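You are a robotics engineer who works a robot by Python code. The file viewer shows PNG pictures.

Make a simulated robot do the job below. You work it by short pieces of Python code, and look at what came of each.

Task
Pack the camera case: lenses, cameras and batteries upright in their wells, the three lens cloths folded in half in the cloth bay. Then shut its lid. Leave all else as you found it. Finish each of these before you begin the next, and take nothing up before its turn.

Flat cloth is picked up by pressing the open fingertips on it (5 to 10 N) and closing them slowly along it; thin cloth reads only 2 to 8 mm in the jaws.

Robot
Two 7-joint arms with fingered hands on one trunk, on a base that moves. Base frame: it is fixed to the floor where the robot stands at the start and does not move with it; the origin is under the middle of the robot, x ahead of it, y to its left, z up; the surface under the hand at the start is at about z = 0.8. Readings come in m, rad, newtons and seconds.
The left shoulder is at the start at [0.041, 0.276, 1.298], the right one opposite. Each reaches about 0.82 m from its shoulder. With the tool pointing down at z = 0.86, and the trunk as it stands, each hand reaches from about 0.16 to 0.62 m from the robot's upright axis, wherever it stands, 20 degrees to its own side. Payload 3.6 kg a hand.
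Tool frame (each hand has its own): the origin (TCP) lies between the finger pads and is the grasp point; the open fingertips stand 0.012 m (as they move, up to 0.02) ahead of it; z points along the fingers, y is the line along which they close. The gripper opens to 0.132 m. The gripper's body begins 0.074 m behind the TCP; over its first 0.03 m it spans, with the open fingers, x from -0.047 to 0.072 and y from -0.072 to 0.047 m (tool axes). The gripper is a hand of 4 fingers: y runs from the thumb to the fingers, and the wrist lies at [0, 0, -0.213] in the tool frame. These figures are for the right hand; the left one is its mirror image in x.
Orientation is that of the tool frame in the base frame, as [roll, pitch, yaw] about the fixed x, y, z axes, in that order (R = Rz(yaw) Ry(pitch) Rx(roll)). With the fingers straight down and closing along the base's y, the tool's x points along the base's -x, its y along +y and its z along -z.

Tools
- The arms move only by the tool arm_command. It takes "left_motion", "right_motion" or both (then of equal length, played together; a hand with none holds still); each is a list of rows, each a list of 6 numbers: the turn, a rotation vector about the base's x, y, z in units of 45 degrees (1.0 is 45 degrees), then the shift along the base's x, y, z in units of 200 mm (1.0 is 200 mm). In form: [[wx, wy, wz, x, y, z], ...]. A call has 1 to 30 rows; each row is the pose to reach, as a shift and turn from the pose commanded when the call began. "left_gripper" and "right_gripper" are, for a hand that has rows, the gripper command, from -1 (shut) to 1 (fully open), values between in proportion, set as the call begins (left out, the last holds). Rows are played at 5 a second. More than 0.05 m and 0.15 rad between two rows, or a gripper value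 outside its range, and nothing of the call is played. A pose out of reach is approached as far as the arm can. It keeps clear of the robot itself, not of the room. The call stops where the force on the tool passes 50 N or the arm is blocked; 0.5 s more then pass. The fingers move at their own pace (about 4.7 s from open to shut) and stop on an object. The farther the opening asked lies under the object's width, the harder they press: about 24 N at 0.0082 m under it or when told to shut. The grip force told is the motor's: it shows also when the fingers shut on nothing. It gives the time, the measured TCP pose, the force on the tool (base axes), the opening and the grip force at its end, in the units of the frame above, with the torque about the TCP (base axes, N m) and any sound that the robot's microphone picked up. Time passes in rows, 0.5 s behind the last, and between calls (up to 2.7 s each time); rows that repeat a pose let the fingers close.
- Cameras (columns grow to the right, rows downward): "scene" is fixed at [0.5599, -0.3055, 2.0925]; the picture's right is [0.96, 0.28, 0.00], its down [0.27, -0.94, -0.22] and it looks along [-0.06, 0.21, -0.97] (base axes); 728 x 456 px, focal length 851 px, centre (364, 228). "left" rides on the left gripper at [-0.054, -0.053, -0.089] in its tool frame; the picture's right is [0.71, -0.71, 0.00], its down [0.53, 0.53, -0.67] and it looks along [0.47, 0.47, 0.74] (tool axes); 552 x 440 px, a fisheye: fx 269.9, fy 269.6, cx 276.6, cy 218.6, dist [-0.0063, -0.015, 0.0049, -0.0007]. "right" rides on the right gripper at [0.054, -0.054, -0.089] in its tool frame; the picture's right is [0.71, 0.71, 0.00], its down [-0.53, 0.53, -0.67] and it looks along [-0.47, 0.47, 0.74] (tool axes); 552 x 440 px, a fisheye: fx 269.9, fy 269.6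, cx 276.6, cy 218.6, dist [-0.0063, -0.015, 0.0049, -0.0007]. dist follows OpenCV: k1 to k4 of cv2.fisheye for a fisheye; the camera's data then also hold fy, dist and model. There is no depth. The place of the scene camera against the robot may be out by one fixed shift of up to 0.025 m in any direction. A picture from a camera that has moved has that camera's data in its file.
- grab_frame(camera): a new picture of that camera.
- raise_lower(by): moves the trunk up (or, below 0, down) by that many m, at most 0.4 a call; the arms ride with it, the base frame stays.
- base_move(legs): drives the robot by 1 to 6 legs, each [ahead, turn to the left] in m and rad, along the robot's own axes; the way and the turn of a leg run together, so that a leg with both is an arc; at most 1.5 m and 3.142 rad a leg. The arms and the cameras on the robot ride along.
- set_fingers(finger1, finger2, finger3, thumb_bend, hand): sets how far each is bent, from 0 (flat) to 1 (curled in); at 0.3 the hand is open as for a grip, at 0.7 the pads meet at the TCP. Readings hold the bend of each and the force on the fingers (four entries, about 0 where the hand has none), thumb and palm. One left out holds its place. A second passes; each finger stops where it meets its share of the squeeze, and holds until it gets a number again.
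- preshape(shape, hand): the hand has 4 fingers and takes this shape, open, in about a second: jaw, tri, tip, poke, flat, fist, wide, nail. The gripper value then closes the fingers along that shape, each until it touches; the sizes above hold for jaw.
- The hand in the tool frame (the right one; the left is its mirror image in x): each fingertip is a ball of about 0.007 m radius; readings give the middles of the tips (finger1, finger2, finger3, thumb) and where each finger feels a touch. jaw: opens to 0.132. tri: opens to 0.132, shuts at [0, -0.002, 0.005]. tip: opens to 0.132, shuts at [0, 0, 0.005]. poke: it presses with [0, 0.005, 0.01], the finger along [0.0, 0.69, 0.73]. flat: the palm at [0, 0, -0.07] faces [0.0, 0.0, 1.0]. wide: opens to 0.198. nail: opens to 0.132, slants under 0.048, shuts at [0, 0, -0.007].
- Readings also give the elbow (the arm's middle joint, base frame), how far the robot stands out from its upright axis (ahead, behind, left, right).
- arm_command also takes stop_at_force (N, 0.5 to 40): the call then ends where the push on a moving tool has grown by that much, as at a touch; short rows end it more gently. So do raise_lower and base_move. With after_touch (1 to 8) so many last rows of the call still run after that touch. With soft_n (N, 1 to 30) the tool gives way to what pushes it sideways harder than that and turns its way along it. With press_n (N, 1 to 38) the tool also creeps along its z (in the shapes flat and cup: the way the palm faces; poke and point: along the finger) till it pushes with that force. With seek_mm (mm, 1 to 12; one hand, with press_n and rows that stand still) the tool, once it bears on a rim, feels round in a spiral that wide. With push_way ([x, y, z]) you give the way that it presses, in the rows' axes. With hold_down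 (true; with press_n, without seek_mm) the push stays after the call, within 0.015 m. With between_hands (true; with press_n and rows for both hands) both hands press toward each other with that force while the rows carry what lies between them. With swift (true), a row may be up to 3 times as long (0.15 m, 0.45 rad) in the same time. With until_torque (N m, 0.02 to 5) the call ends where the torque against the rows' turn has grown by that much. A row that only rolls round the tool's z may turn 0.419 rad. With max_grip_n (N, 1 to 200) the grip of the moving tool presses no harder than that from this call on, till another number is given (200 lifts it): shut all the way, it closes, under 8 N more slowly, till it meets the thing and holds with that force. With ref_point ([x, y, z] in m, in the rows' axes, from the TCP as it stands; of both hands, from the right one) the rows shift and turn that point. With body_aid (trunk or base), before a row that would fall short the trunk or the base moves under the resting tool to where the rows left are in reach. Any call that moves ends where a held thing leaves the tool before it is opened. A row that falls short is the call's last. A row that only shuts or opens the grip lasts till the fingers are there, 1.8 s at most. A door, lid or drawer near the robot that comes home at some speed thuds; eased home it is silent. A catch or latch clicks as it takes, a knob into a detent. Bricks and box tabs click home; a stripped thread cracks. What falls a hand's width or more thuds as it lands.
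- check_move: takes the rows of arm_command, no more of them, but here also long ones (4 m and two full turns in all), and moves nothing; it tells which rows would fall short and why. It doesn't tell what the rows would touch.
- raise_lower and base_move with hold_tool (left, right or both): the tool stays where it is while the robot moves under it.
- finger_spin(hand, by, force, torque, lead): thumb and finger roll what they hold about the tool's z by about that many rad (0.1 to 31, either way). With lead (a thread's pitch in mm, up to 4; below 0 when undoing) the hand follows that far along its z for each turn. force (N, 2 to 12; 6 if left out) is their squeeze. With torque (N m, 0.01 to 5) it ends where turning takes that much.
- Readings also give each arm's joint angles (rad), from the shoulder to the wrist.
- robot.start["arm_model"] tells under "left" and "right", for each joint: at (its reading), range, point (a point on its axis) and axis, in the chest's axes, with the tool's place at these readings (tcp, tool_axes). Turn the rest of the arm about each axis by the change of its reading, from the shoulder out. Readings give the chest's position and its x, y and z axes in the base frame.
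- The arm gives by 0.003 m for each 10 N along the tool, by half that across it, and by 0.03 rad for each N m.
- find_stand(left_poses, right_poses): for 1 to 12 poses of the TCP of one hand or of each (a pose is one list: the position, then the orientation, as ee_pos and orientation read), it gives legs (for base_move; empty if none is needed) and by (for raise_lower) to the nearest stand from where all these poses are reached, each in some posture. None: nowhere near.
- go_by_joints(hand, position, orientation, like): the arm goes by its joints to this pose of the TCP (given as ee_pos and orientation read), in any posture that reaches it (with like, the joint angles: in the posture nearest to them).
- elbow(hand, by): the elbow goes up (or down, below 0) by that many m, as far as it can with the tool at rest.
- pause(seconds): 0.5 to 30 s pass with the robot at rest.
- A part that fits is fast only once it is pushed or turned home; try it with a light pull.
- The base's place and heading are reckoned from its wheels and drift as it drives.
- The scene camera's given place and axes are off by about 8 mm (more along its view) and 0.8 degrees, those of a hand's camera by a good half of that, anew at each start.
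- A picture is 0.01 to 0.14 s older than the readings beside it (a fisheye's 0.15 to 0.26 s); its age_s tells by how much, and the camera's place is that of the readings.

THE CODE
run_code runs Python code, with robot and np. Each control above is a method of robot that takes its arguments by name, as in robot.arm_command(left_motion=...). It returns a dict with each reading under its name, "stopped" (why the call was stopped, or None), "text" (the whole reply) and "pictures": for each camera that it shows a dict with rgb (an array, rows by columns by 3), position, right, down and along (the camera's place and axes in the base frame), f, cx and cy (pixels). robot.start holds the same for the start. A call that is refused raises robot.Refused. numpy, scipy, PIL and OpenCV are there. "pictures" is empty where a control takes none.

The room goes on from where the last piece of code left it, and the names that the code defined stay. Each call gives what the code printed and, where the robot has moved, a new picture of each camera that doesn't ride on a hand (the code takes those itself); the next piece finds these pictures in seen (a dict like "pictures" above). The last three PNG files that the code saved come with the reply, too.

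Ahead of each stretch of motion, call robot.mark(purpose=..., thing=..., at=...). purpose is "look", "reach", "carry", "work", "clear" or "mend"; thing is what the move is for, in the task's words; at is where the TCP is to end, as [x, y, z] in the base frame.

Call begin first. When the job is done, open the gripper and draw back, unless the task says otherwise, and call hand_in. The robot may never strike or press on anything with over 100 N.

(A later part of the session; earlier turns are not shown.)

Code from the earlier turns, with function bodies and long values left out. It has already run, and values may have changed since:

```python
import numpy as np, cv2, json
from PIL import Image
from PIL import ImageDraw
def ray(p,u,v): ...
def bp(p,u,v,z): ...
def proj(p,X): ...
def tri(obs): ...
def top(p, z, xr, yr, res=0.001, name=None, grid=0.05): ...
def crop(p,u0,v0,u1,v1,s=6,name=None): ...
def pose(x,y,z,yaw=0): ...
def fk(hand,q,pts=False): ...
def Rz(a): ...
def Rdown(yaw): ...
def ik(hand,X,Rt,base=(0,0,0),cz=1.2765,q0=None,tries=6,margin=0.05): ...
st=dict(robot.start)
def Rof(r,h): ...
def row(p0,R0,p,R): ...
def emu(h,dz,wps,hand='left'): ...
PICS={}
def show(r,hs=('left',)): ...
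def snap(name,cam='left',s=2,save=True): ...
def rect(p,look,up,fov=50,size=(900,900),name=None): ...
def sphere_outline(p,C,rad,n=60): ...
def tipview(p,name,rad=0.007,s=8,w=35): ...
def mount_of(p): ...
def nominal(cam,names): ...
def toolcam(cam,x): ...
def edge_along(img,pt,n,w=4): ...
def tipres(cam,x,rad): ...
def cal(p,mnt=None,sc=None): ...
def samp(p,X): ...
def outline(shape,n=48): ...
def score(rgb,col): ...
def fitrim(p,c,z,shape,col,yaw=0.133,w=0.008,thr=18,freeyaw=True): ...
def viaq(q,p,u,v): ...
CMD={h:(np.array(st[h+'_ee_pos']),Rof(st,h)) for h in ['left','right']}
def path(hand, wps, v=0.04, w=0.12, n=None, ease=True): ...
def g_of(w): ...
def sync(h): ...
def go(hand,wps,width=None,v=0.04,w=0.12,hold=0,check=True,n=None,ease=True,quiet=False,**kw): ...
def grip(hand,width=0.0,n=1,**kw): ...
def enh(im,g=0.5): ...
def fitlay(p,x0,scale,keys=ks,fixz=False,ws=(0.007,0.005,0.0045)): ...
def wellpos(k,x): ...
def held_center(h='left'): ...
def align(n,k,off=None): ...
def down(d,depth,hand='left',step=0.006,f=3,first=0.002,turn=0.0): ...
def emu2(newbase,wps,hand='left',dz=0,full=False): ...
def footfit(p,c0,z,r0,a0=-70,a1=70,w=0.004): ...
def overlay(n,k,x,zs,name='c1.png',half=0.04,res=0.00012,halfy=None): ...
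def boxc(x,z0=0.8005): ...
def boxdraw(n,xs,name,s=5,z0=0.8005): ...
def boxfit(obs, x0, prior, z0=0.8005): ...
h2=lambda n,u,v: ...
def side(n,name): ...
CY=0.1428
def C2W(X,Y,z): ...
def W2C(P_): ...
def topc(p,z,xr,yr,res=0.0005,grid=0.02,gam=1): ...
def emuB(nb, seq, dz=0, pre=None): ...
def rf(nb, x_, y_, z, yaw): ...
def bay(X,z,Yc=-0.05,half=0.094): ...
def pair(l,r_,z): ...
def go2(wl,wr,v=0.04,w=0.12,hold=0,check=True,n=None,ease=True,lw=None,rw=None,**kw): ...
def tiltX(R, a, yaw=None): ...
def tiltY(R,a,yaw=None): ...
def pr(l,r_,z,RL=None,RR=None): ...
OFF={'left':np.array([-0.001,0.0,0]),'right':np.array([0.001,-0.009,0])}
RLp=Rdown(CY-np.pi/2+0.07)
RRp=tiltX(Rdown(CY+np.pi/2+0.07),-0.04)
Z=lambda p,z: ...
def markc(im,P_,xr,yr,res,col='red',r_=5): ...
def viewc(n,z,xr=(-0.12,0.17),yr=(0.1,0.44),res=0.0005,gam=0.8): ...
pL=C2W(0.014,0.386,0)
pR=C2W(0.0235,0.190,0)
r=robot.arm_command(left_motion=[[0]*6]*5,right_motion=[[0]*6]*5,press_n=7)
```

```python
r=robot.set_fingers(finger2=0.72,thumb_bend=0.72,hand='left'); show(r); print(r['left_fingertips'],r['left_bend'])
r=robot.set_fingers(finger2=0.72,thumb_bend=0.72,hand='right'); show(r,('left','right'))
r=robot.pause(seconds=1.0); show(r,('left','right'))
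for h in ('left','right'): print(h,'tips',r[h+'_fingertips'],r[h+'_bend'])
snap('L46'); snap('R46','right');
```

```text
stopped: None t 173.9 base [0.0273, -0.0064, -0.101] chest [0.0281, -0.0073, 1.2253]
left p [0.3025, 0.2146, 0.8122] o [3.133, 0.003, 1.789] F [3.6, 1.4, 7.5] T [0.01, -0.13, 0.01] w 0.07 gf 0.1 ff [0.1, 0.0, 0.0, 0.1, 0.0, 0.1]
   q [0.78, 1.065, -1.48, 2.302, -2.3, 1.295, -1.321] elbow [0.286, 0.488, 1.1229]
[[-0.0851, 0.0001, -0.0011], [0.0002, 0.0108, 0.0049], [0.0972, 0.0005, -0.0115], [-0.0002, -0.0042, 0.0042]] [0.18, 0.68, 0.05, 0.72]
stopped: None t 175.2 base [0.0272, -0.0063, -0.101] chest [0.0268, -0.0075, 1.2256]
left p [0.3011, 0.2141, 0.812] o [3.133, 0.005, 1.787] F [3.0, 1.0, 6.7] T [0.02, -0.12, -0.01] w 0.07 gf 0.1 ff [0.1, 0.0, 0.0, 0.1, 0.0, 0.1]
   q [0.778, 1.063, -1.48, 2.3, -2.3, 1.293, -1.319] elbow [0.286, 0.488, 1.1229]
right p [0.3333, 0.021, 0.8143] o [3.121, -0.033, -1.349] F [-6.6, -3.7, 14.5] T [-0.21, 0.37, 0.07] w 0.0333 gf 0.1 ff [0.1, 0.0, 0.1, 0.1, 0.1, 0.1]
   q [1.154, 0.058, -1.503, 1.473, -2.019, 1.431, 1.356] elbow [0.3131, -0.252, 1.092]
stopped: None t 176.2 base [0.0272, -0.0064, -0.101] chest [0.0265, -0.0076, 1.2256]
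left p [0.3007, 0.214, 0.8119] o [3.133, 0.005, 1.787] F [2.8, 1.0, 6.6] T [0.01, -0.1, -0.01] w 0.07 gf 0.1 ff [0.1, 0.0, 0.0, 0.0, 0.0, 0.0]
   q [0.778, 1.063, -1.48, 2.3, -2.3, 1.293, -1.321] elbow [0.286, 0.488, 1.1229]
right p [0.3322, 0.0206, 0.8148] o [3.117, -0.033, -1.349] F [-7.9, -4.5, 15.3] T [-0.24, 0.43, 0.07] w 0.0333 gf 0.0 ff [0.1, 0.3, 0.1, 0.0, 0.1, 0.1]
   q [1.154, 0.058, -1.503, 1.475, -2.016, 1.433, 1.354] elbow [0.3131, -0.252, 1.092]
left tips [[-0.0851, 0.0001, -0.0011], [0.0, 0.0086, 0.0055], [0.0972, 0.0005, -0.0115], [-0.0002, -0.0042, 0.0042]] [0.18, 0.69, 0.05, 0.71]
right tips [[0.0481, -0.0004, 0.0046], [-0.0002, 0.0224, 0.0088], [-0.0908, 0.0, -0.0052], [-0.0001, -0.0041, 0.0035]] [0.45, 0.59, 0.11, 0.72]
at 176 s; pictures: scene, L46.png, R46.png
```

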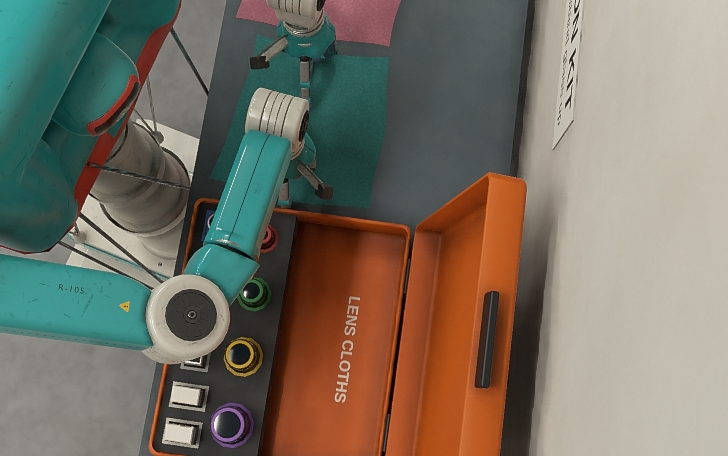

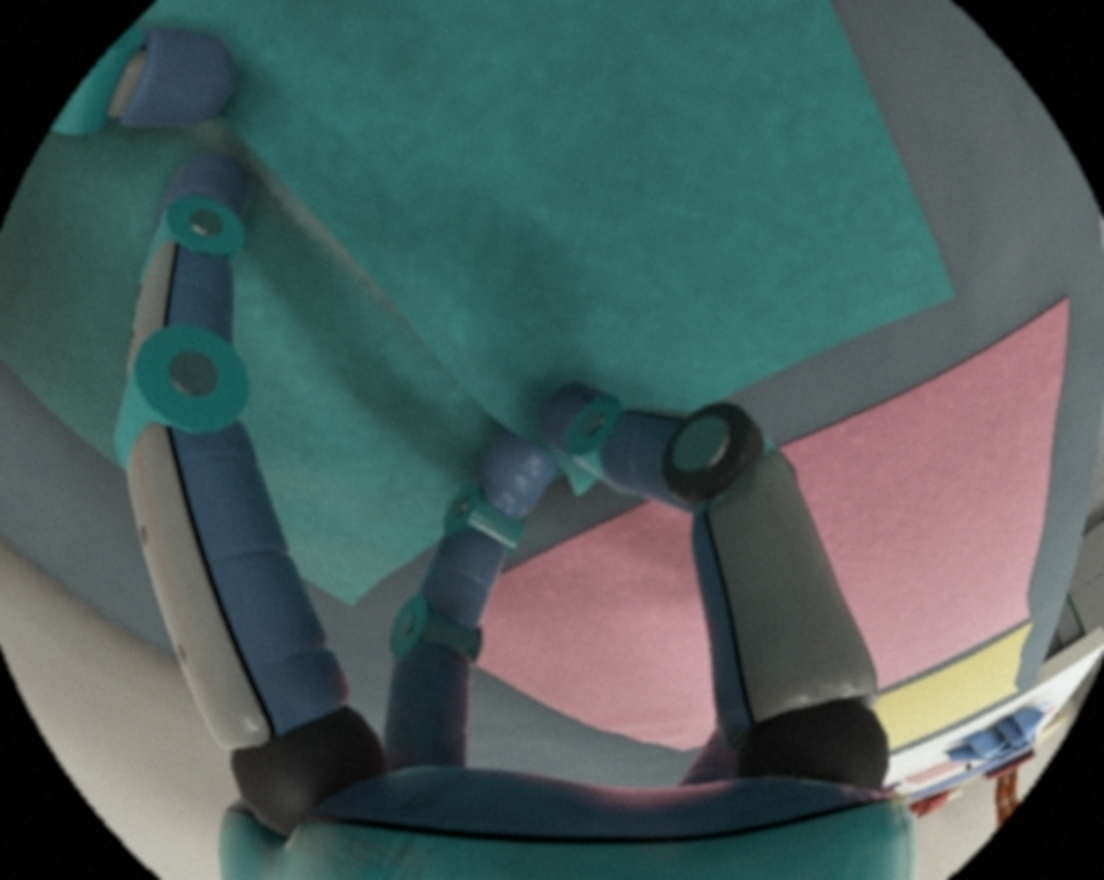

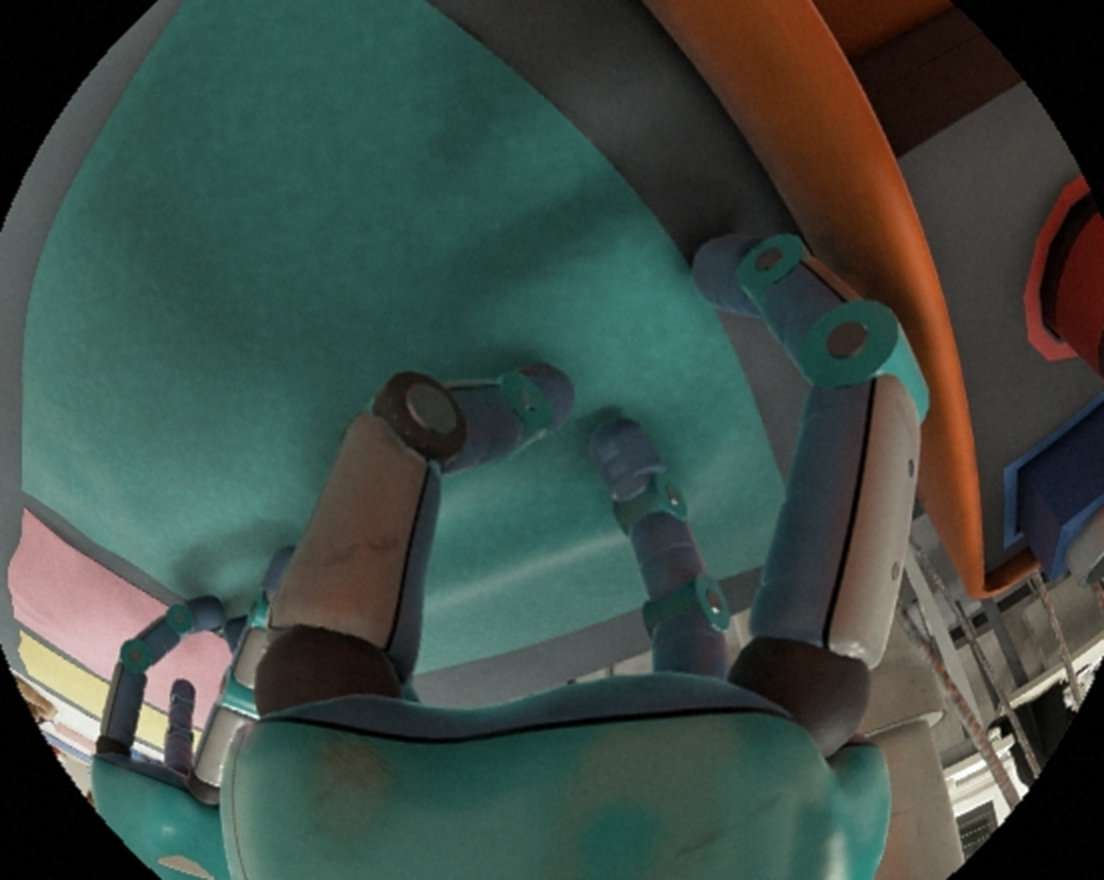

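```python
snap('S46','scene',save=False)
Image.fromarray(np.hstack([viewc('L45',0.802),viewc('L46',0.802)])).save('c1.png')
Image.fromarray(np.hstack([viewc('S46',0.802),viewc('R46',0.803)])).save('c2.png')
crop(PICS['L46'],200,150,360,290,7,'c3.png');
```

```text
at 176 s; pictures: c1.png, c2.png, c3.png
```

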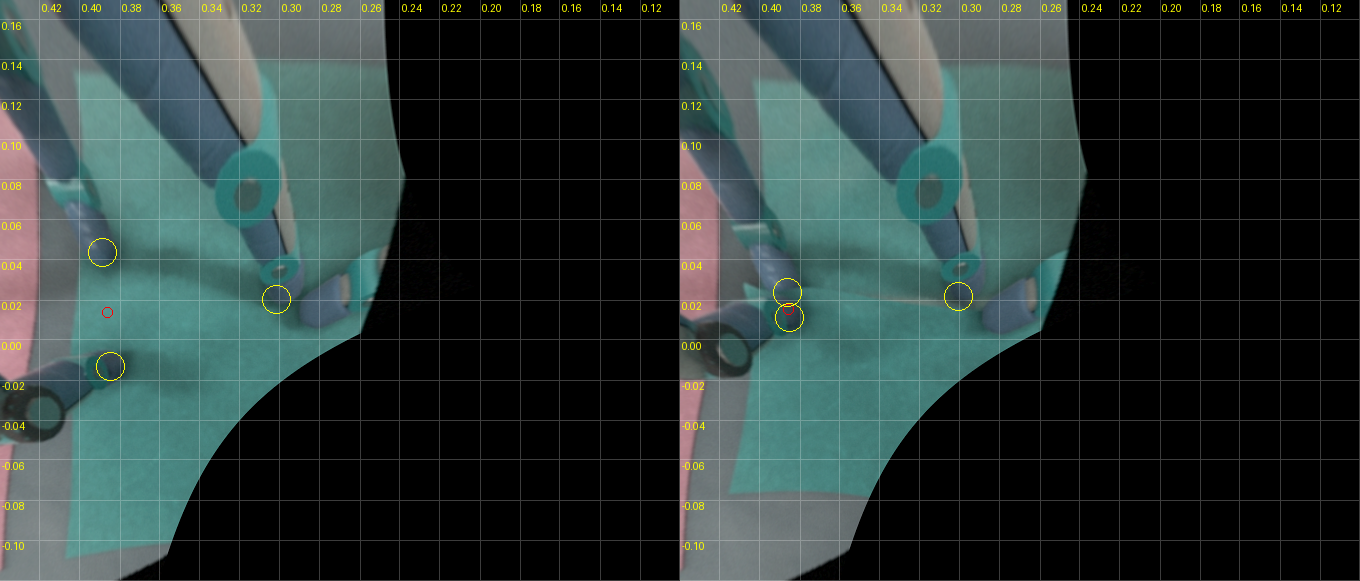

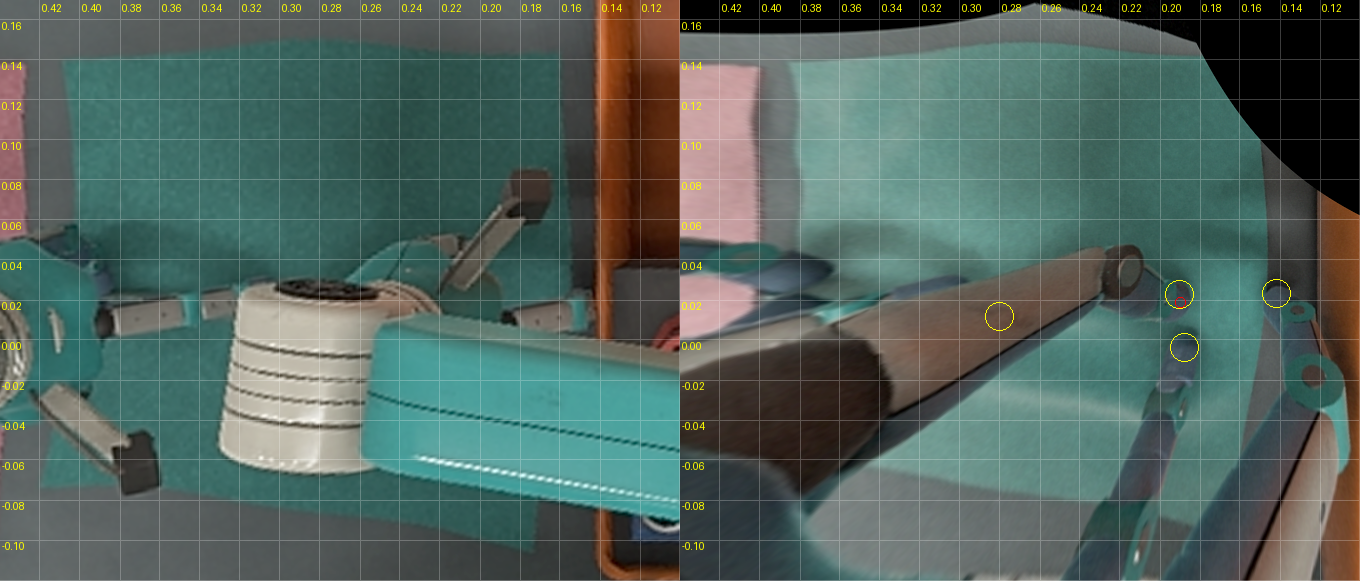

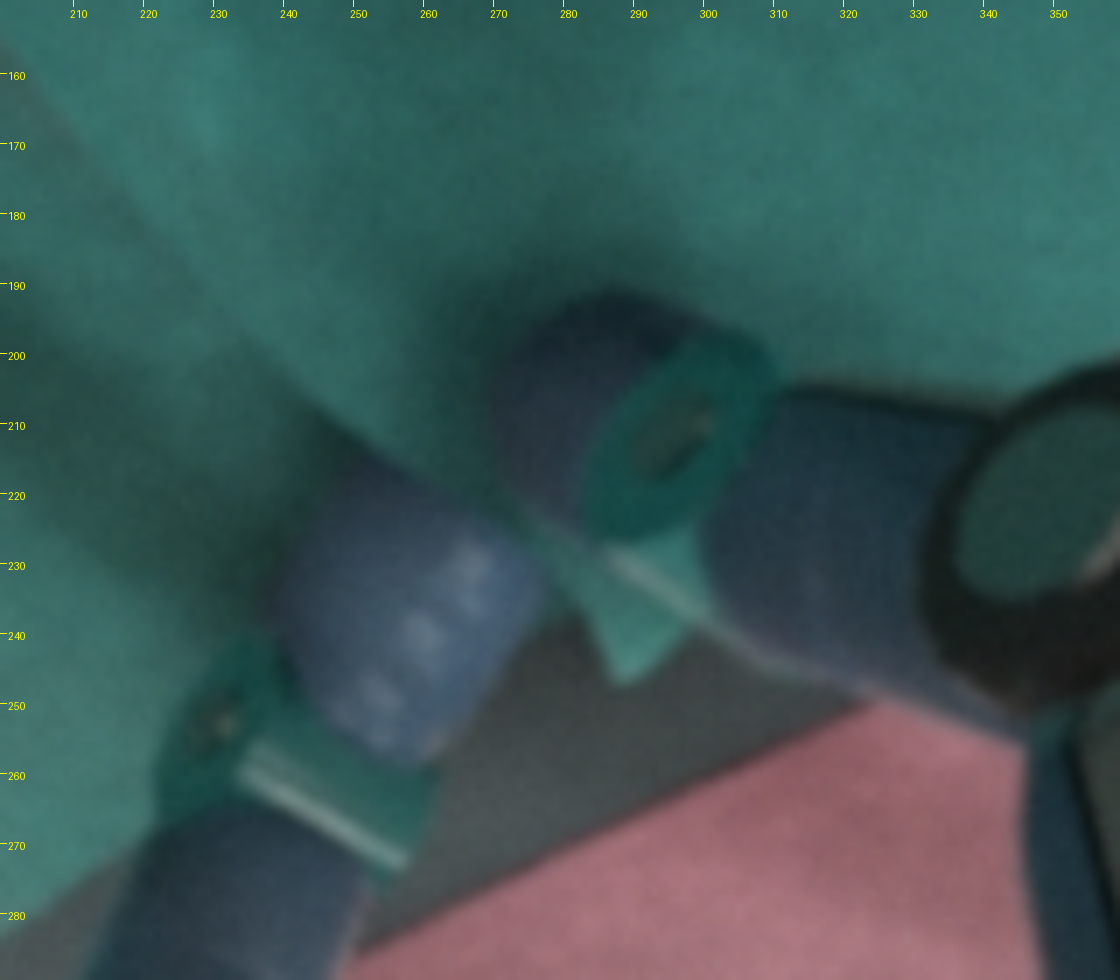

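```python
sync('right'); pR=C2W(0.0075,0.190,0)
robot.mark(purpose='mend',thing='teal lens cloth',at=[pR[0],pR[1],0.812])
r=robot.arm_command(right_motion=[[0,0,0,0,0,0.02],[0,0,0,0,0,0.045]]); sync('right')
r=robot.set_fingers(finger2=0.70,thumb_bend=0.5,hand='right')
r=go('right',[(Z(pR,0.82),RRp)],n=3,hold=3); print(r['right_fingertips'],r['right_bend'])
snap('R47','right'); snap('L47');
Image.fromarray(viewc('R47',0.803)).save('c1.png')
```

```text
stopped: None t 179.4 base [0.0272, -0.0064, -0.101] chest [0.0283, -0.007, 1.2254]
right p [0.3249, 0.0196, 0.8233] o [-3.122, -0.045, -1.365] F [-0.4, 0.5, 0.2] T [-0.08, -0.04, 0.01] w 0.0472 gf 0.1 ff [0.1, 0.0, 0.0, 0.0, 0.0, 0.0]
   q [1.164, 0.07, -1.515, 1.559, -2.061, 1.457, 1.447] elbow [0.315, -0.2549, 1.0948]
[[0.0481, -0.0004, 0.0046], [-0.0002, 0.0064, 0.007], [-0.0908, 0.0, -0.0052], [-0.0007, -0.0403, 0.0049]] [0.45, 0.7, 0.11, 0.5]
at 179 s; pictures: scene, R47.png, L47.png, c1.png
```

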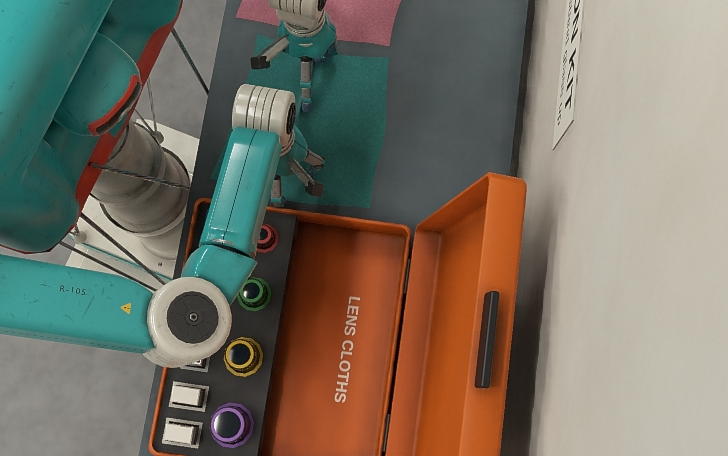

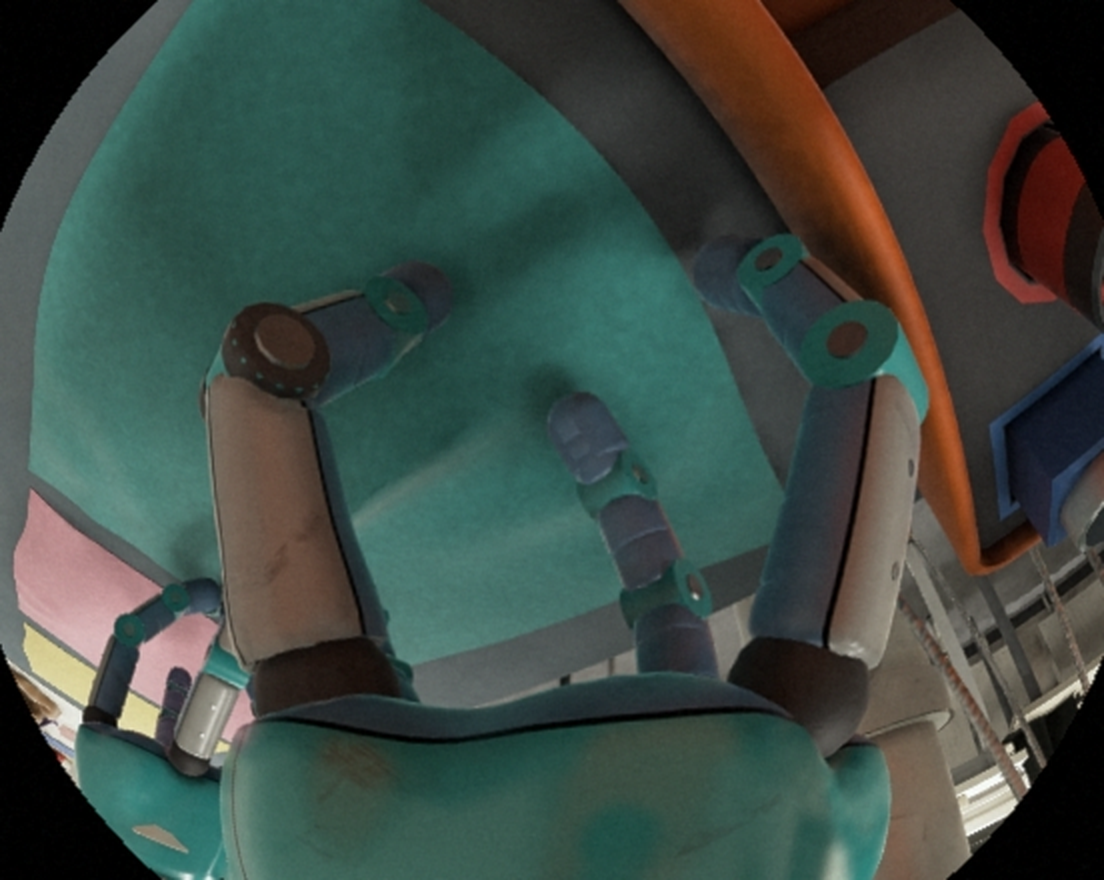

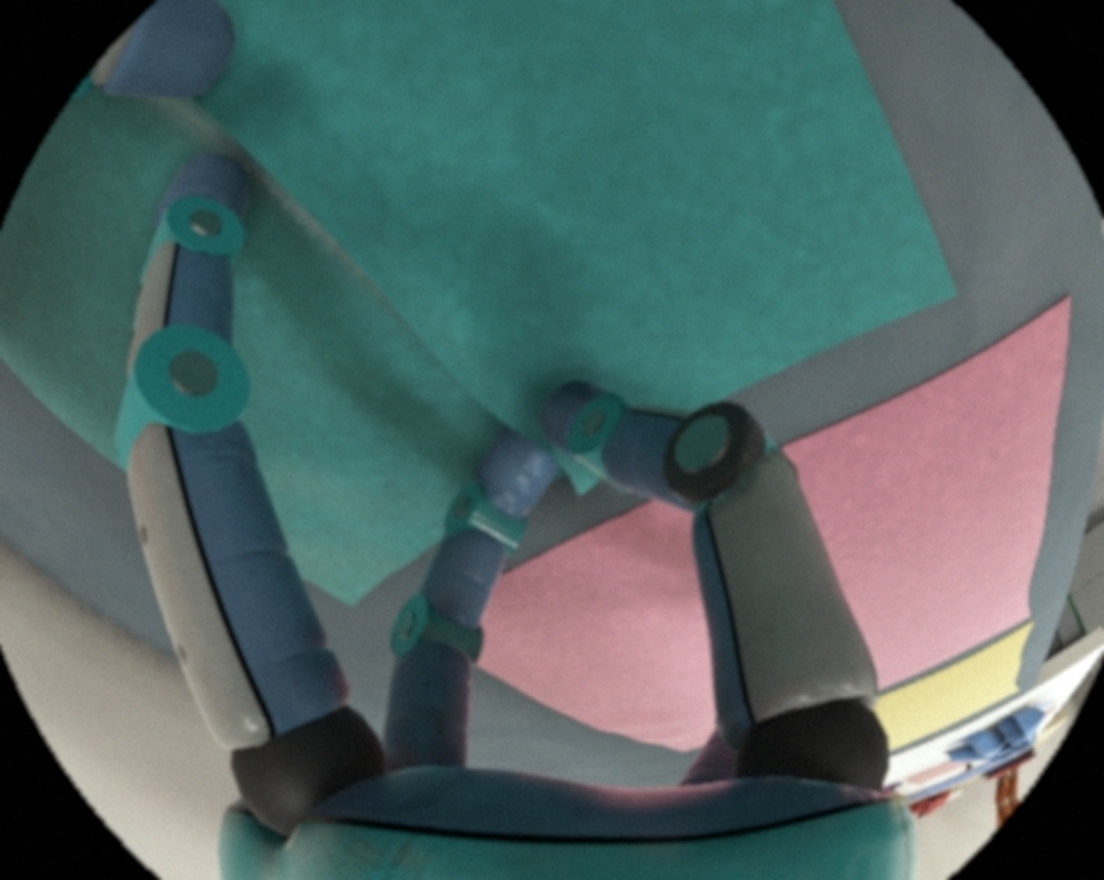

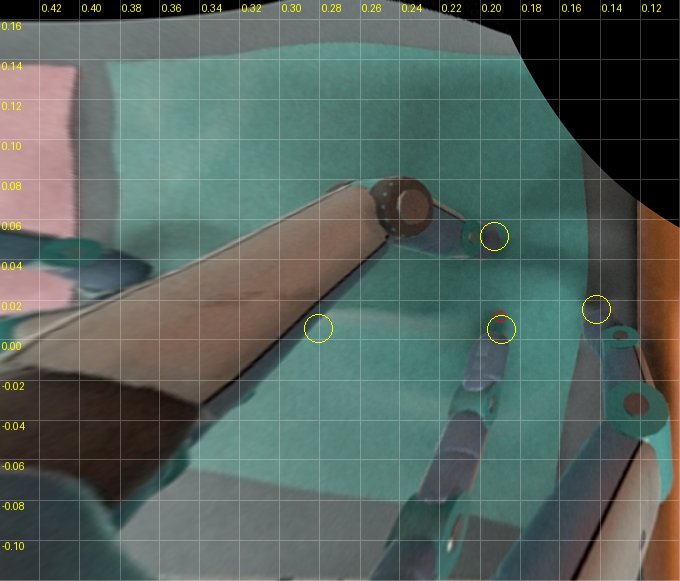

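```python
def wtips(h): return np.array(st[h+'_ee_pos'])+np.array(st[h+'_fingertips'])@Rof(st,h).T
sync('right'); print(wtips('right').round(4))
RR2=tiltY(RRp,0.045); T=np.array(st['right_fingertips'])@RR2.T; print(T[:,2].round(4))
pR=C2W(0.0065,0.190,0)
r=go('right',[(Z(pR,0.8175),RR2)],n=3)
r=robot.arm_command(right_motion=[[0]*6]*4,press_n=6); show(r,('right',)); print(wtips('right').round(4))
```

```text
[[ 0.3352 -0.0275  0.8209]
 [ 0.3188  0.0182  0.8162]
 [ 0.3062  0.1086  0.8244]
 [ 0.3643  0.0284  0.8192]]
[-0.0028 -0.0067  0.0019 -0.0068]
stopped: None t 180.3 base [0.0272, -0.0064, -0.101] chest [0.0284, -0.007, 1.2254]
right p [0.3201, 0.0197, 0.8174] o [3.089, -0.033, -1.353] F [-0.7, 0.5, 0.3] T [-0.07, -0.08, 0.01] w 0.0472 gf 0.0 ff [0.0, 0.0, 0.0, 0.1, 0.0, 0.0]
   q [1.148, 0.063, -1.501, 1.508, -2.0, 1.452, 1.382] elbow [0.312, -0.2541, 1.0911]
stopped: None t 181.4 base [0.0272, -0.0064, -0.101] chest [0.028, -0.0072, 1.2255]
right p [0.3205, 0.0193, 0.8122] o [3.098, -0.033, -1.354] F [-0.3, 0.0, 6.5] T [-0.04, -0.32, -0.02] w 0.0469 gf 0.0 ff [0.0, 0.0, 0.0, 0.1, 0.0, 0.1]
   q [1.141, 0.059, -1.51, 1.501, -2.012, 1.44, 1.381] elbow [0.3109, -0.2539, 1.088]
[[ 0.3311 -0.0278  0.8092]
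 [ 0.314   0.0178  0.8055]
 [ 0.3012  0.1081  0.8144]
 [ 0.3585  0.0279  0.8055]]
at 181 s; pictures: scene
```

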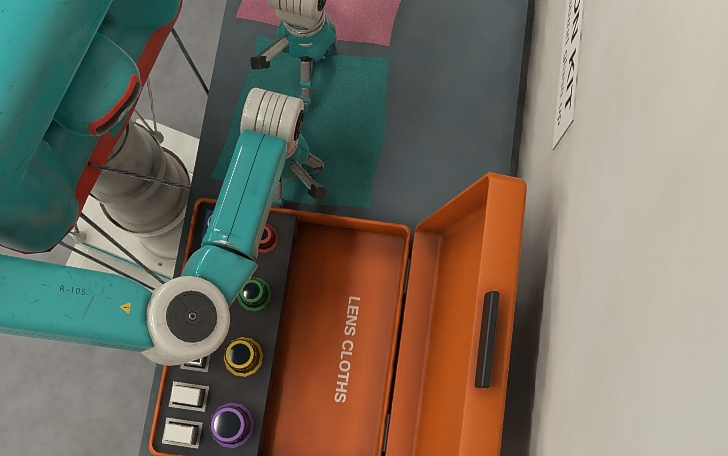

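```python
robot.mark(purpose='work',thing='teal lens cloth',at=[0.3205,0.0193,0.812])
r=robot.set_fingers(thumb_bend=0.73,hand='right'); show(r,('right',)); print(r['right_fingertips'],r['right_bend'])
r=robot.arm_command(right_motion=[[0]*6]*6,press_n=6); show(r,('right',)); print(r['right_fingertips'],r['right_bend'])
snap('R48','right'); snap('L48');
```

```text
stopped: None t 182.6 base [0.0272, -0.0064, -0.101] chest [0.0284, -0.007, 1.2253]
right p [0.3221, 0.0198, 0.8126] o [3.105, -0.031, -1.354] F [2.2, 1.6, 6.2] T [-0.09, -0.1, 0.02] w 0.0343 gf 0.0 ff [0.0, 0.0, 0.0, 0.1, 0.0, 0.0]
   q [1.143, 0.061, -1.51, 1.504, -2.019, 1.44, 1.384] elbow [0.311, -0.2539, 1.089]
[[0.0481, -0.0004, 0.0046], [0.0, 0.0063, 0.0052], [-0.0908, 0.0, -0.0052], [-0.0003, -0.0107, 0.0064]] [0.45, 0.7, 0.11, 0.69]
stopped: None t 184.0 base [0.0272, -0.0064, -0.101] chest [0.0283, -0.007, 1.2254]
right p [0.321, 0.0199, 0.8117] o [3.094, -0.031, -1.353] F [1.9, 0.9, 5.5] T [-0.07, -0.09, 0.01] w 0.0337 gf 0.0 ff [0.0, 0.0, 0.0, 0.0, 0.1, 0.1]
   q [1.14, 0.058, -1.51, 1.496, -2.011, 1.44, 1.377] elbow [0.311, -0.2529, 1.0879]
[[0.0481, -0.0004, 0.0046], [0.0001, 0.0082, 0.0053], [-0.0908, 0.0, -0.0052], [-0.0004, -0.0074, 0.0046]] [0.45, 0.69, 0.11, 0.69]
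at 184 s; pictures: scene, R48.png, L48.png
```

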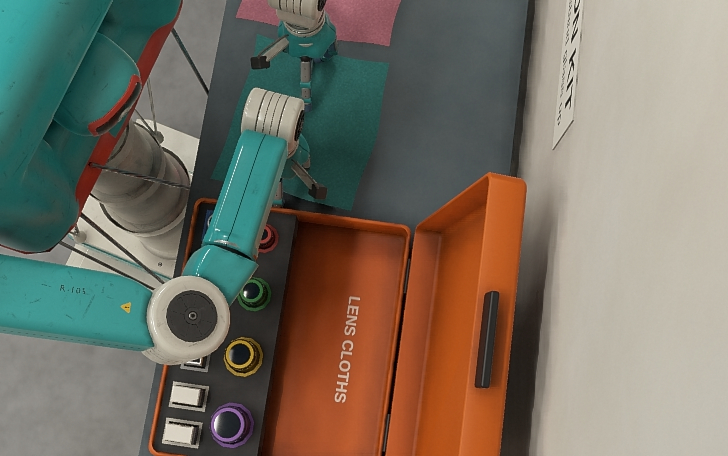

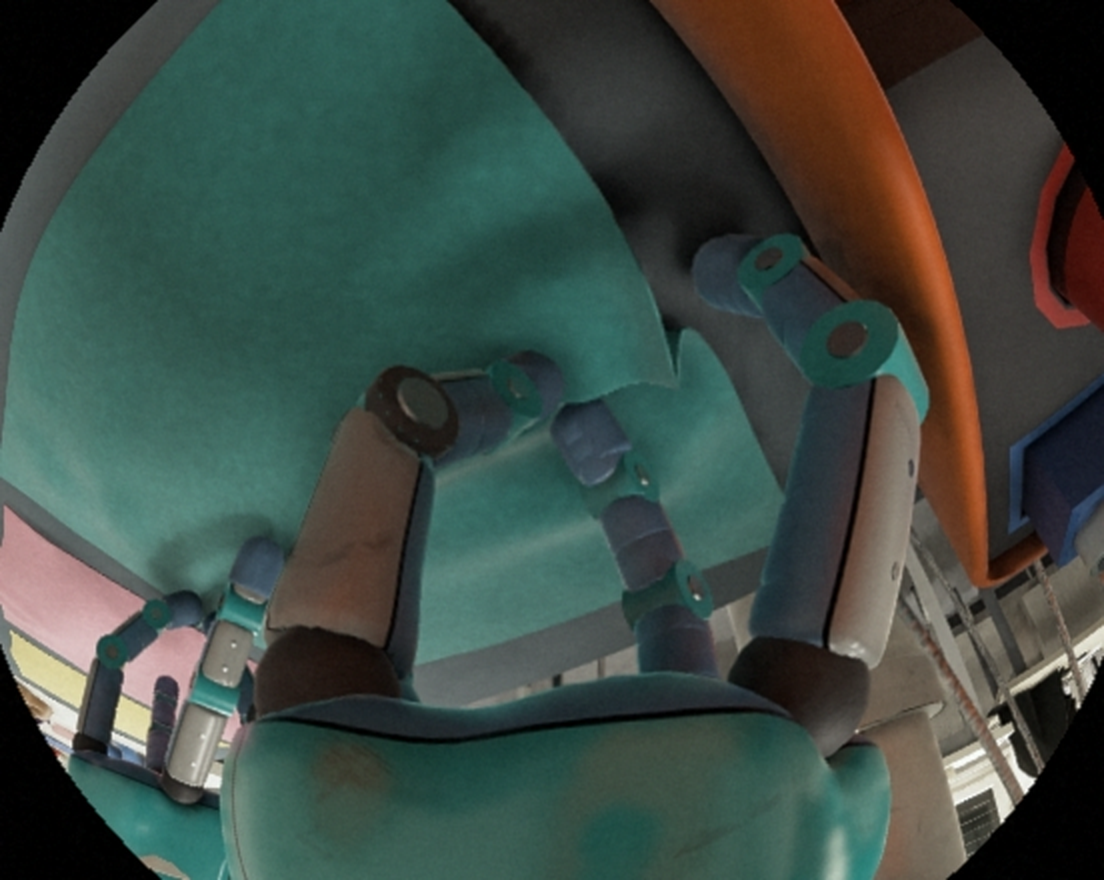

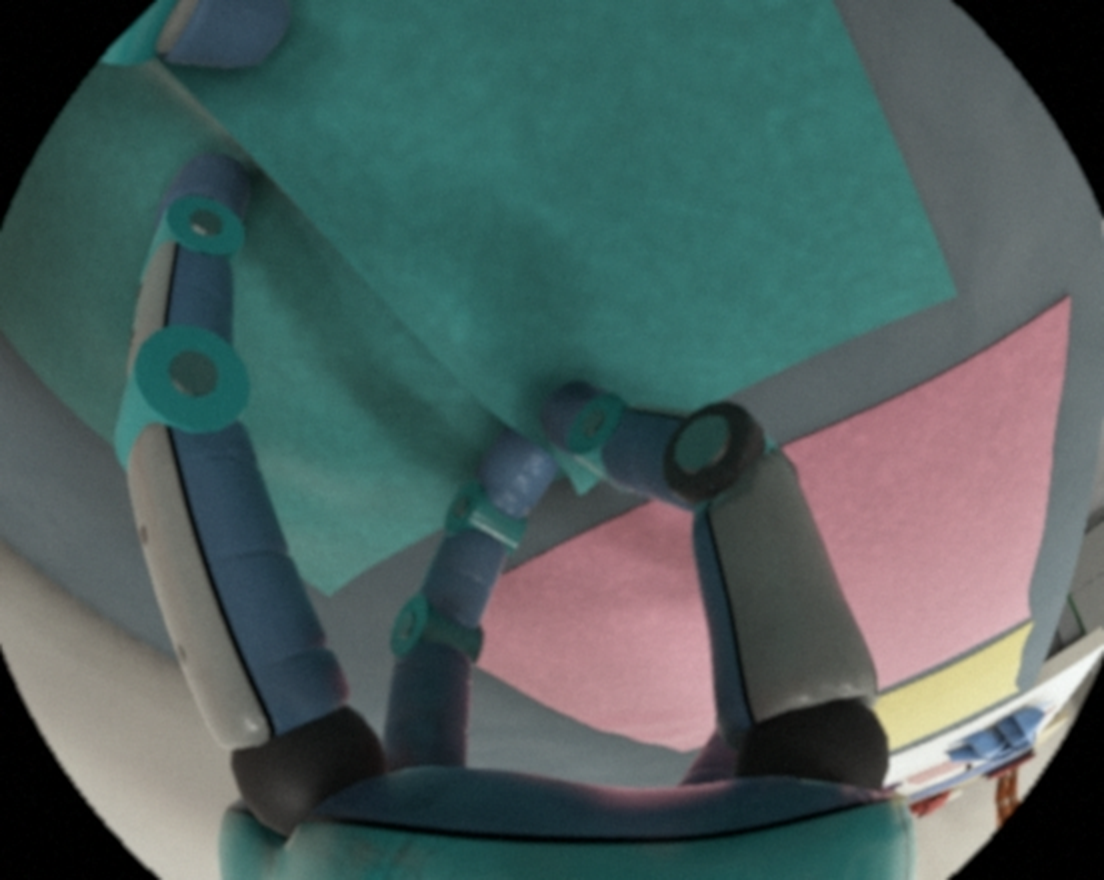

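```python
r=robot.set_fingers(finger2=0.73,hand='right'); print(r['right_fingertips'],r['right_bend'],r['right_finger forces'])
robot.mark(purpose='carry',thing='teal lens cloth',at=[0.30,0.214,0.865])
rows=[[0,0,0,0,0,dz/0.2] for dz in (0.005,0.014,0.026,0.038,0.048,0.054,0.054,0.054)]
r=robot.arm_command(left_motion=rows,right_motion=rows); show(r,('left','right')); sync('left'); sync('right')
for h in ('left','right'): print(h,'tips',r[h+'_fingertips'],r[h+'_bend'])
snap('R49','right'); snap('L49');
```

```text
[[0.0481, -0.0004, 0.0046], [-0.0005, 0.0089, 0.0049], [-0.0908, 0.0, -0.0052], [-0.0004, -0.0074, 0.0046]] [0.45, 0.7, 0.11, 0.69] [0.0, 0.0, 0.0, 0.0, 0.0, 0.0]
stopped: None t 186.6 base [0.0272, -0.0064, -0.101] chest [0.0284, -0.0069, 1.2253]
left p [0.2996, 0.2145, 0.8637] o [3.139, 0.003, 1.787] F [-0.1, -0.4, -0.1] T [-0.02, -0.02, 0.0] w 0.07 gf 0.1 ff [0.1, 0.0, 0.0, 0.1, 0.0, 0.0]
   q [0.859, 1.131, -1.417, 2.429, -2.173, 1.367, -1.29] elbow [0.2921, 0.4952, 1.1521]
right p [0.3199, 0.0184, 0.8632] o [3.091, -0.033, -1.353] F [-0.4, 1.2, 0.1] T [-0.1, -0.05, 0.01] w 0.0337 gf 0.1 ff [0.0, 0.0, 0.0, 0.0, 0.0, 0.1]
   q [1.211, 0.098, -1.433, 1.611, -1.939, 1.529, 1.428] elbow [0.3232, -0.26, 1.112]
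left tips [[-0.0851, 0.0001, -0.0011], [-0.0005, 0.0087, 0.0052], [0.0972, 0.0005, -0.0115], [0.0002, -0.0052, 0.0046]] [0.18, 0.69, 0.05, 0.71]
right tips [[0.0481, -0.0004, 0.0046], [-0.0007, 0.0062, 0.0037], [-0.0908, 0.0, -0.0052], [-0.0001, -0.0065, 0.0055]] [0.45, 0.7, 0.11, 0.7]
at 187 s; pictures: scene, R49.png, L49.png
```

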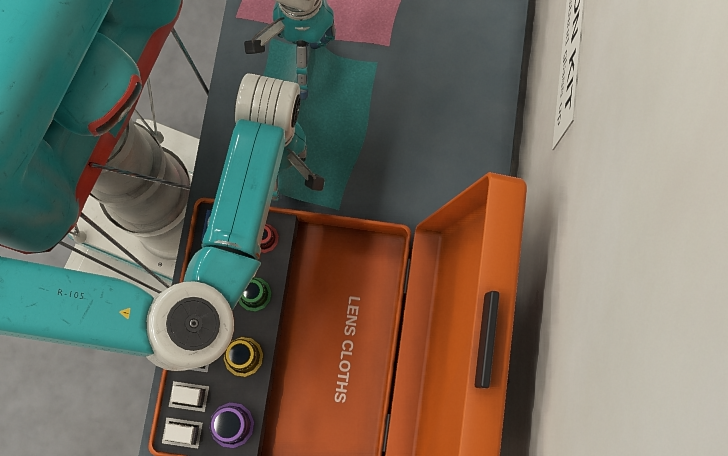

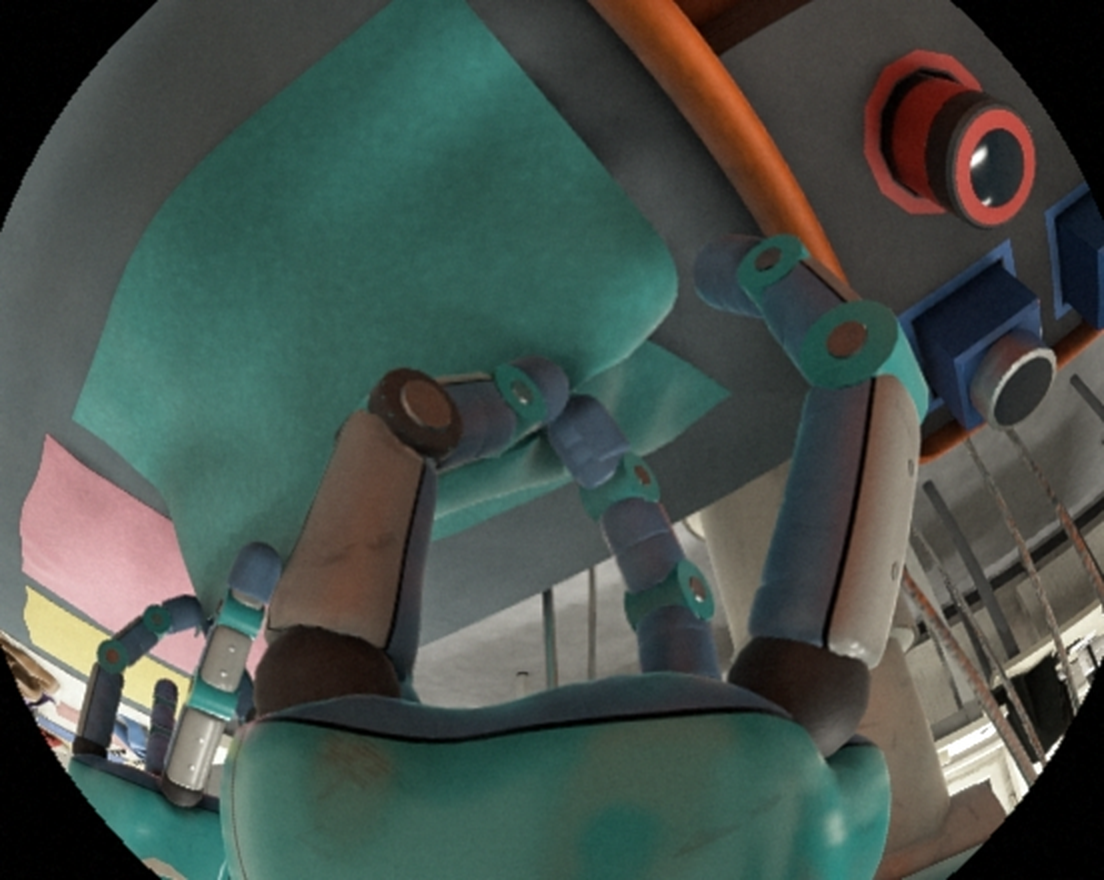

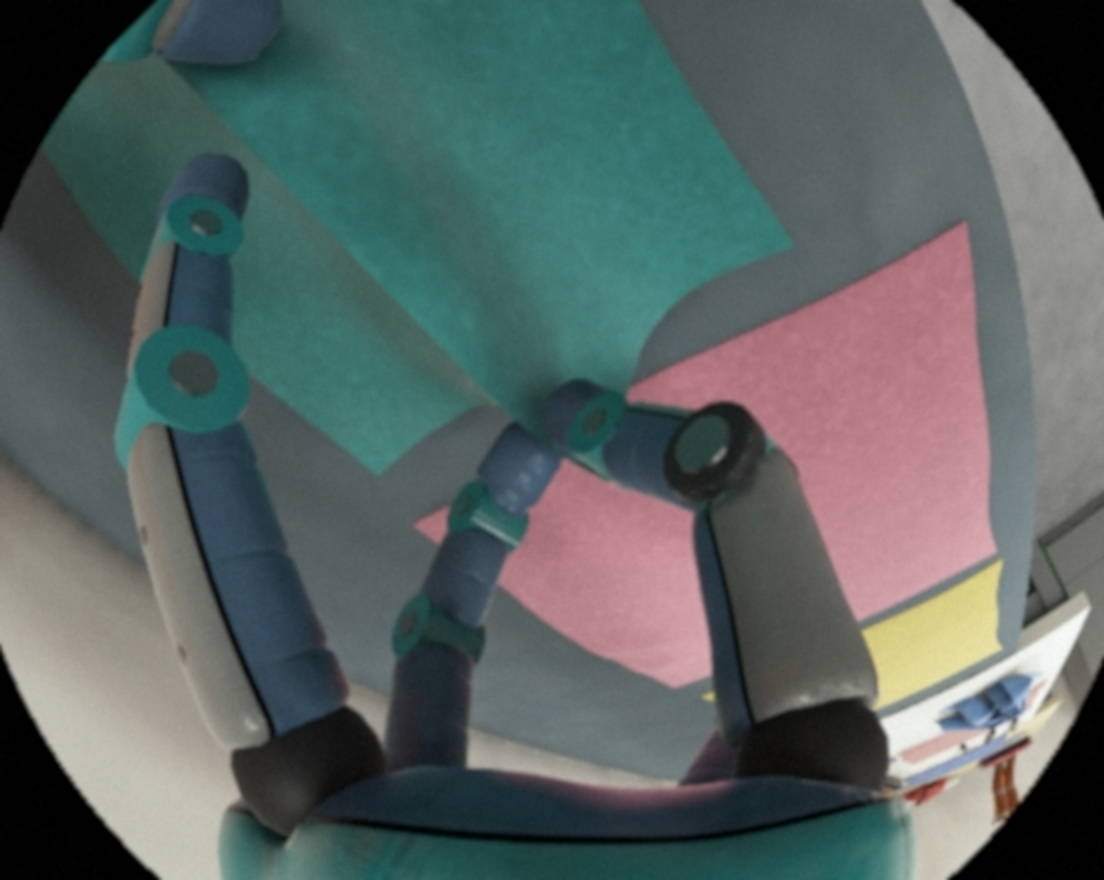

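```python
def hands(X,Yl,z,sp=0.196,dX=0.0): return C2W(X+dX/2,Yl,z),C2W(X-dX/2,Yl-sp,z)
def carry(pts,RL,RR,**kw):
    H=[hands(*p) for p in pts]; RLs=RL if isinstance(RL,list) else [RL]*len(H); RRs=RR if isinstance(RR,list) else [RR]*len(H)
    return go2([(h[0],R) for h,R in zip(H,RLs)],[(h[1],R) for h,R in zip(H,RRs)],**kw)
print(W2C(CMD['left'][0]),W2C(CMD['right'][0]))
robot.mark(purpose='carry',thing='teal lens cloth',at=list(C2W(0.12,0.33,0.985)))
r=carry([(0.022,0.384,0.91,0.196,0.006),(0.055,0.372,0.96,0.196,0.003),(0.12,0.335,0.985,0.196,0)],RLp,RRp,v=0.022,hold=3)
if r: snap('R50','right'); snap('L50');
```

```text
[0.01423649 0.38640702 0.8637    ] [0.00642186 0.18941404 0.8632    ]
stopped: None t 190.7 base [0.0272, -0.0064, -0.101] chest [0.029, -0.0072, 1.2265]
left p [0.4116, 0.1786, 0.9848] o [3.14, 0.0, 1.786] F [-0.1, 0.0, 0.0] T [-0.04, -0.01, 0.01] w 0.07 gf 0.1 ff [0.0, 0.0, 0.1, 0.0, 0.1, 0.0]
   q [1.204, 1.089, -1.215, 2.178, -1.674, 1.494, -1.496] elbow [0.341, 0.459, 1.225]
right p [0.4402, -0.0148, 0.9846] o [3.137, -0.04, -1.363] F [-0.5, 0.5, 0.1] T [-0.06, -0.06, 0.01] w 0.0337 gf 0.1 ff [0.0, 0.1, 0.0, 0.0, 0.0, 0.0]
   q [1.428, 0.23, -1.218, 1.44, -1.756, 1.646, 1.148] elbow [0.349, -0.281, 1.194]
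left tips [[-0.0851, 0.0001, -0.0011], [-0.0005, 0.0087, 0.0052], [0.0972, 0.0005, -0.0115], [0.0002, -0.0052, 0.0046]] [0.18, 0.69, 0.05, 0.71]
right tips [[0.0481, -0.0004, 0.0046], [-0.0001, 0.0076, 0.0051], [-0.0908, 0.0, -0.0052], [-0.0001, -0.0056, 0.004]] [0.45, 0.7, 0.11, 0.7]
at 192 s; pictures: scene, R50.png, L50.png
```

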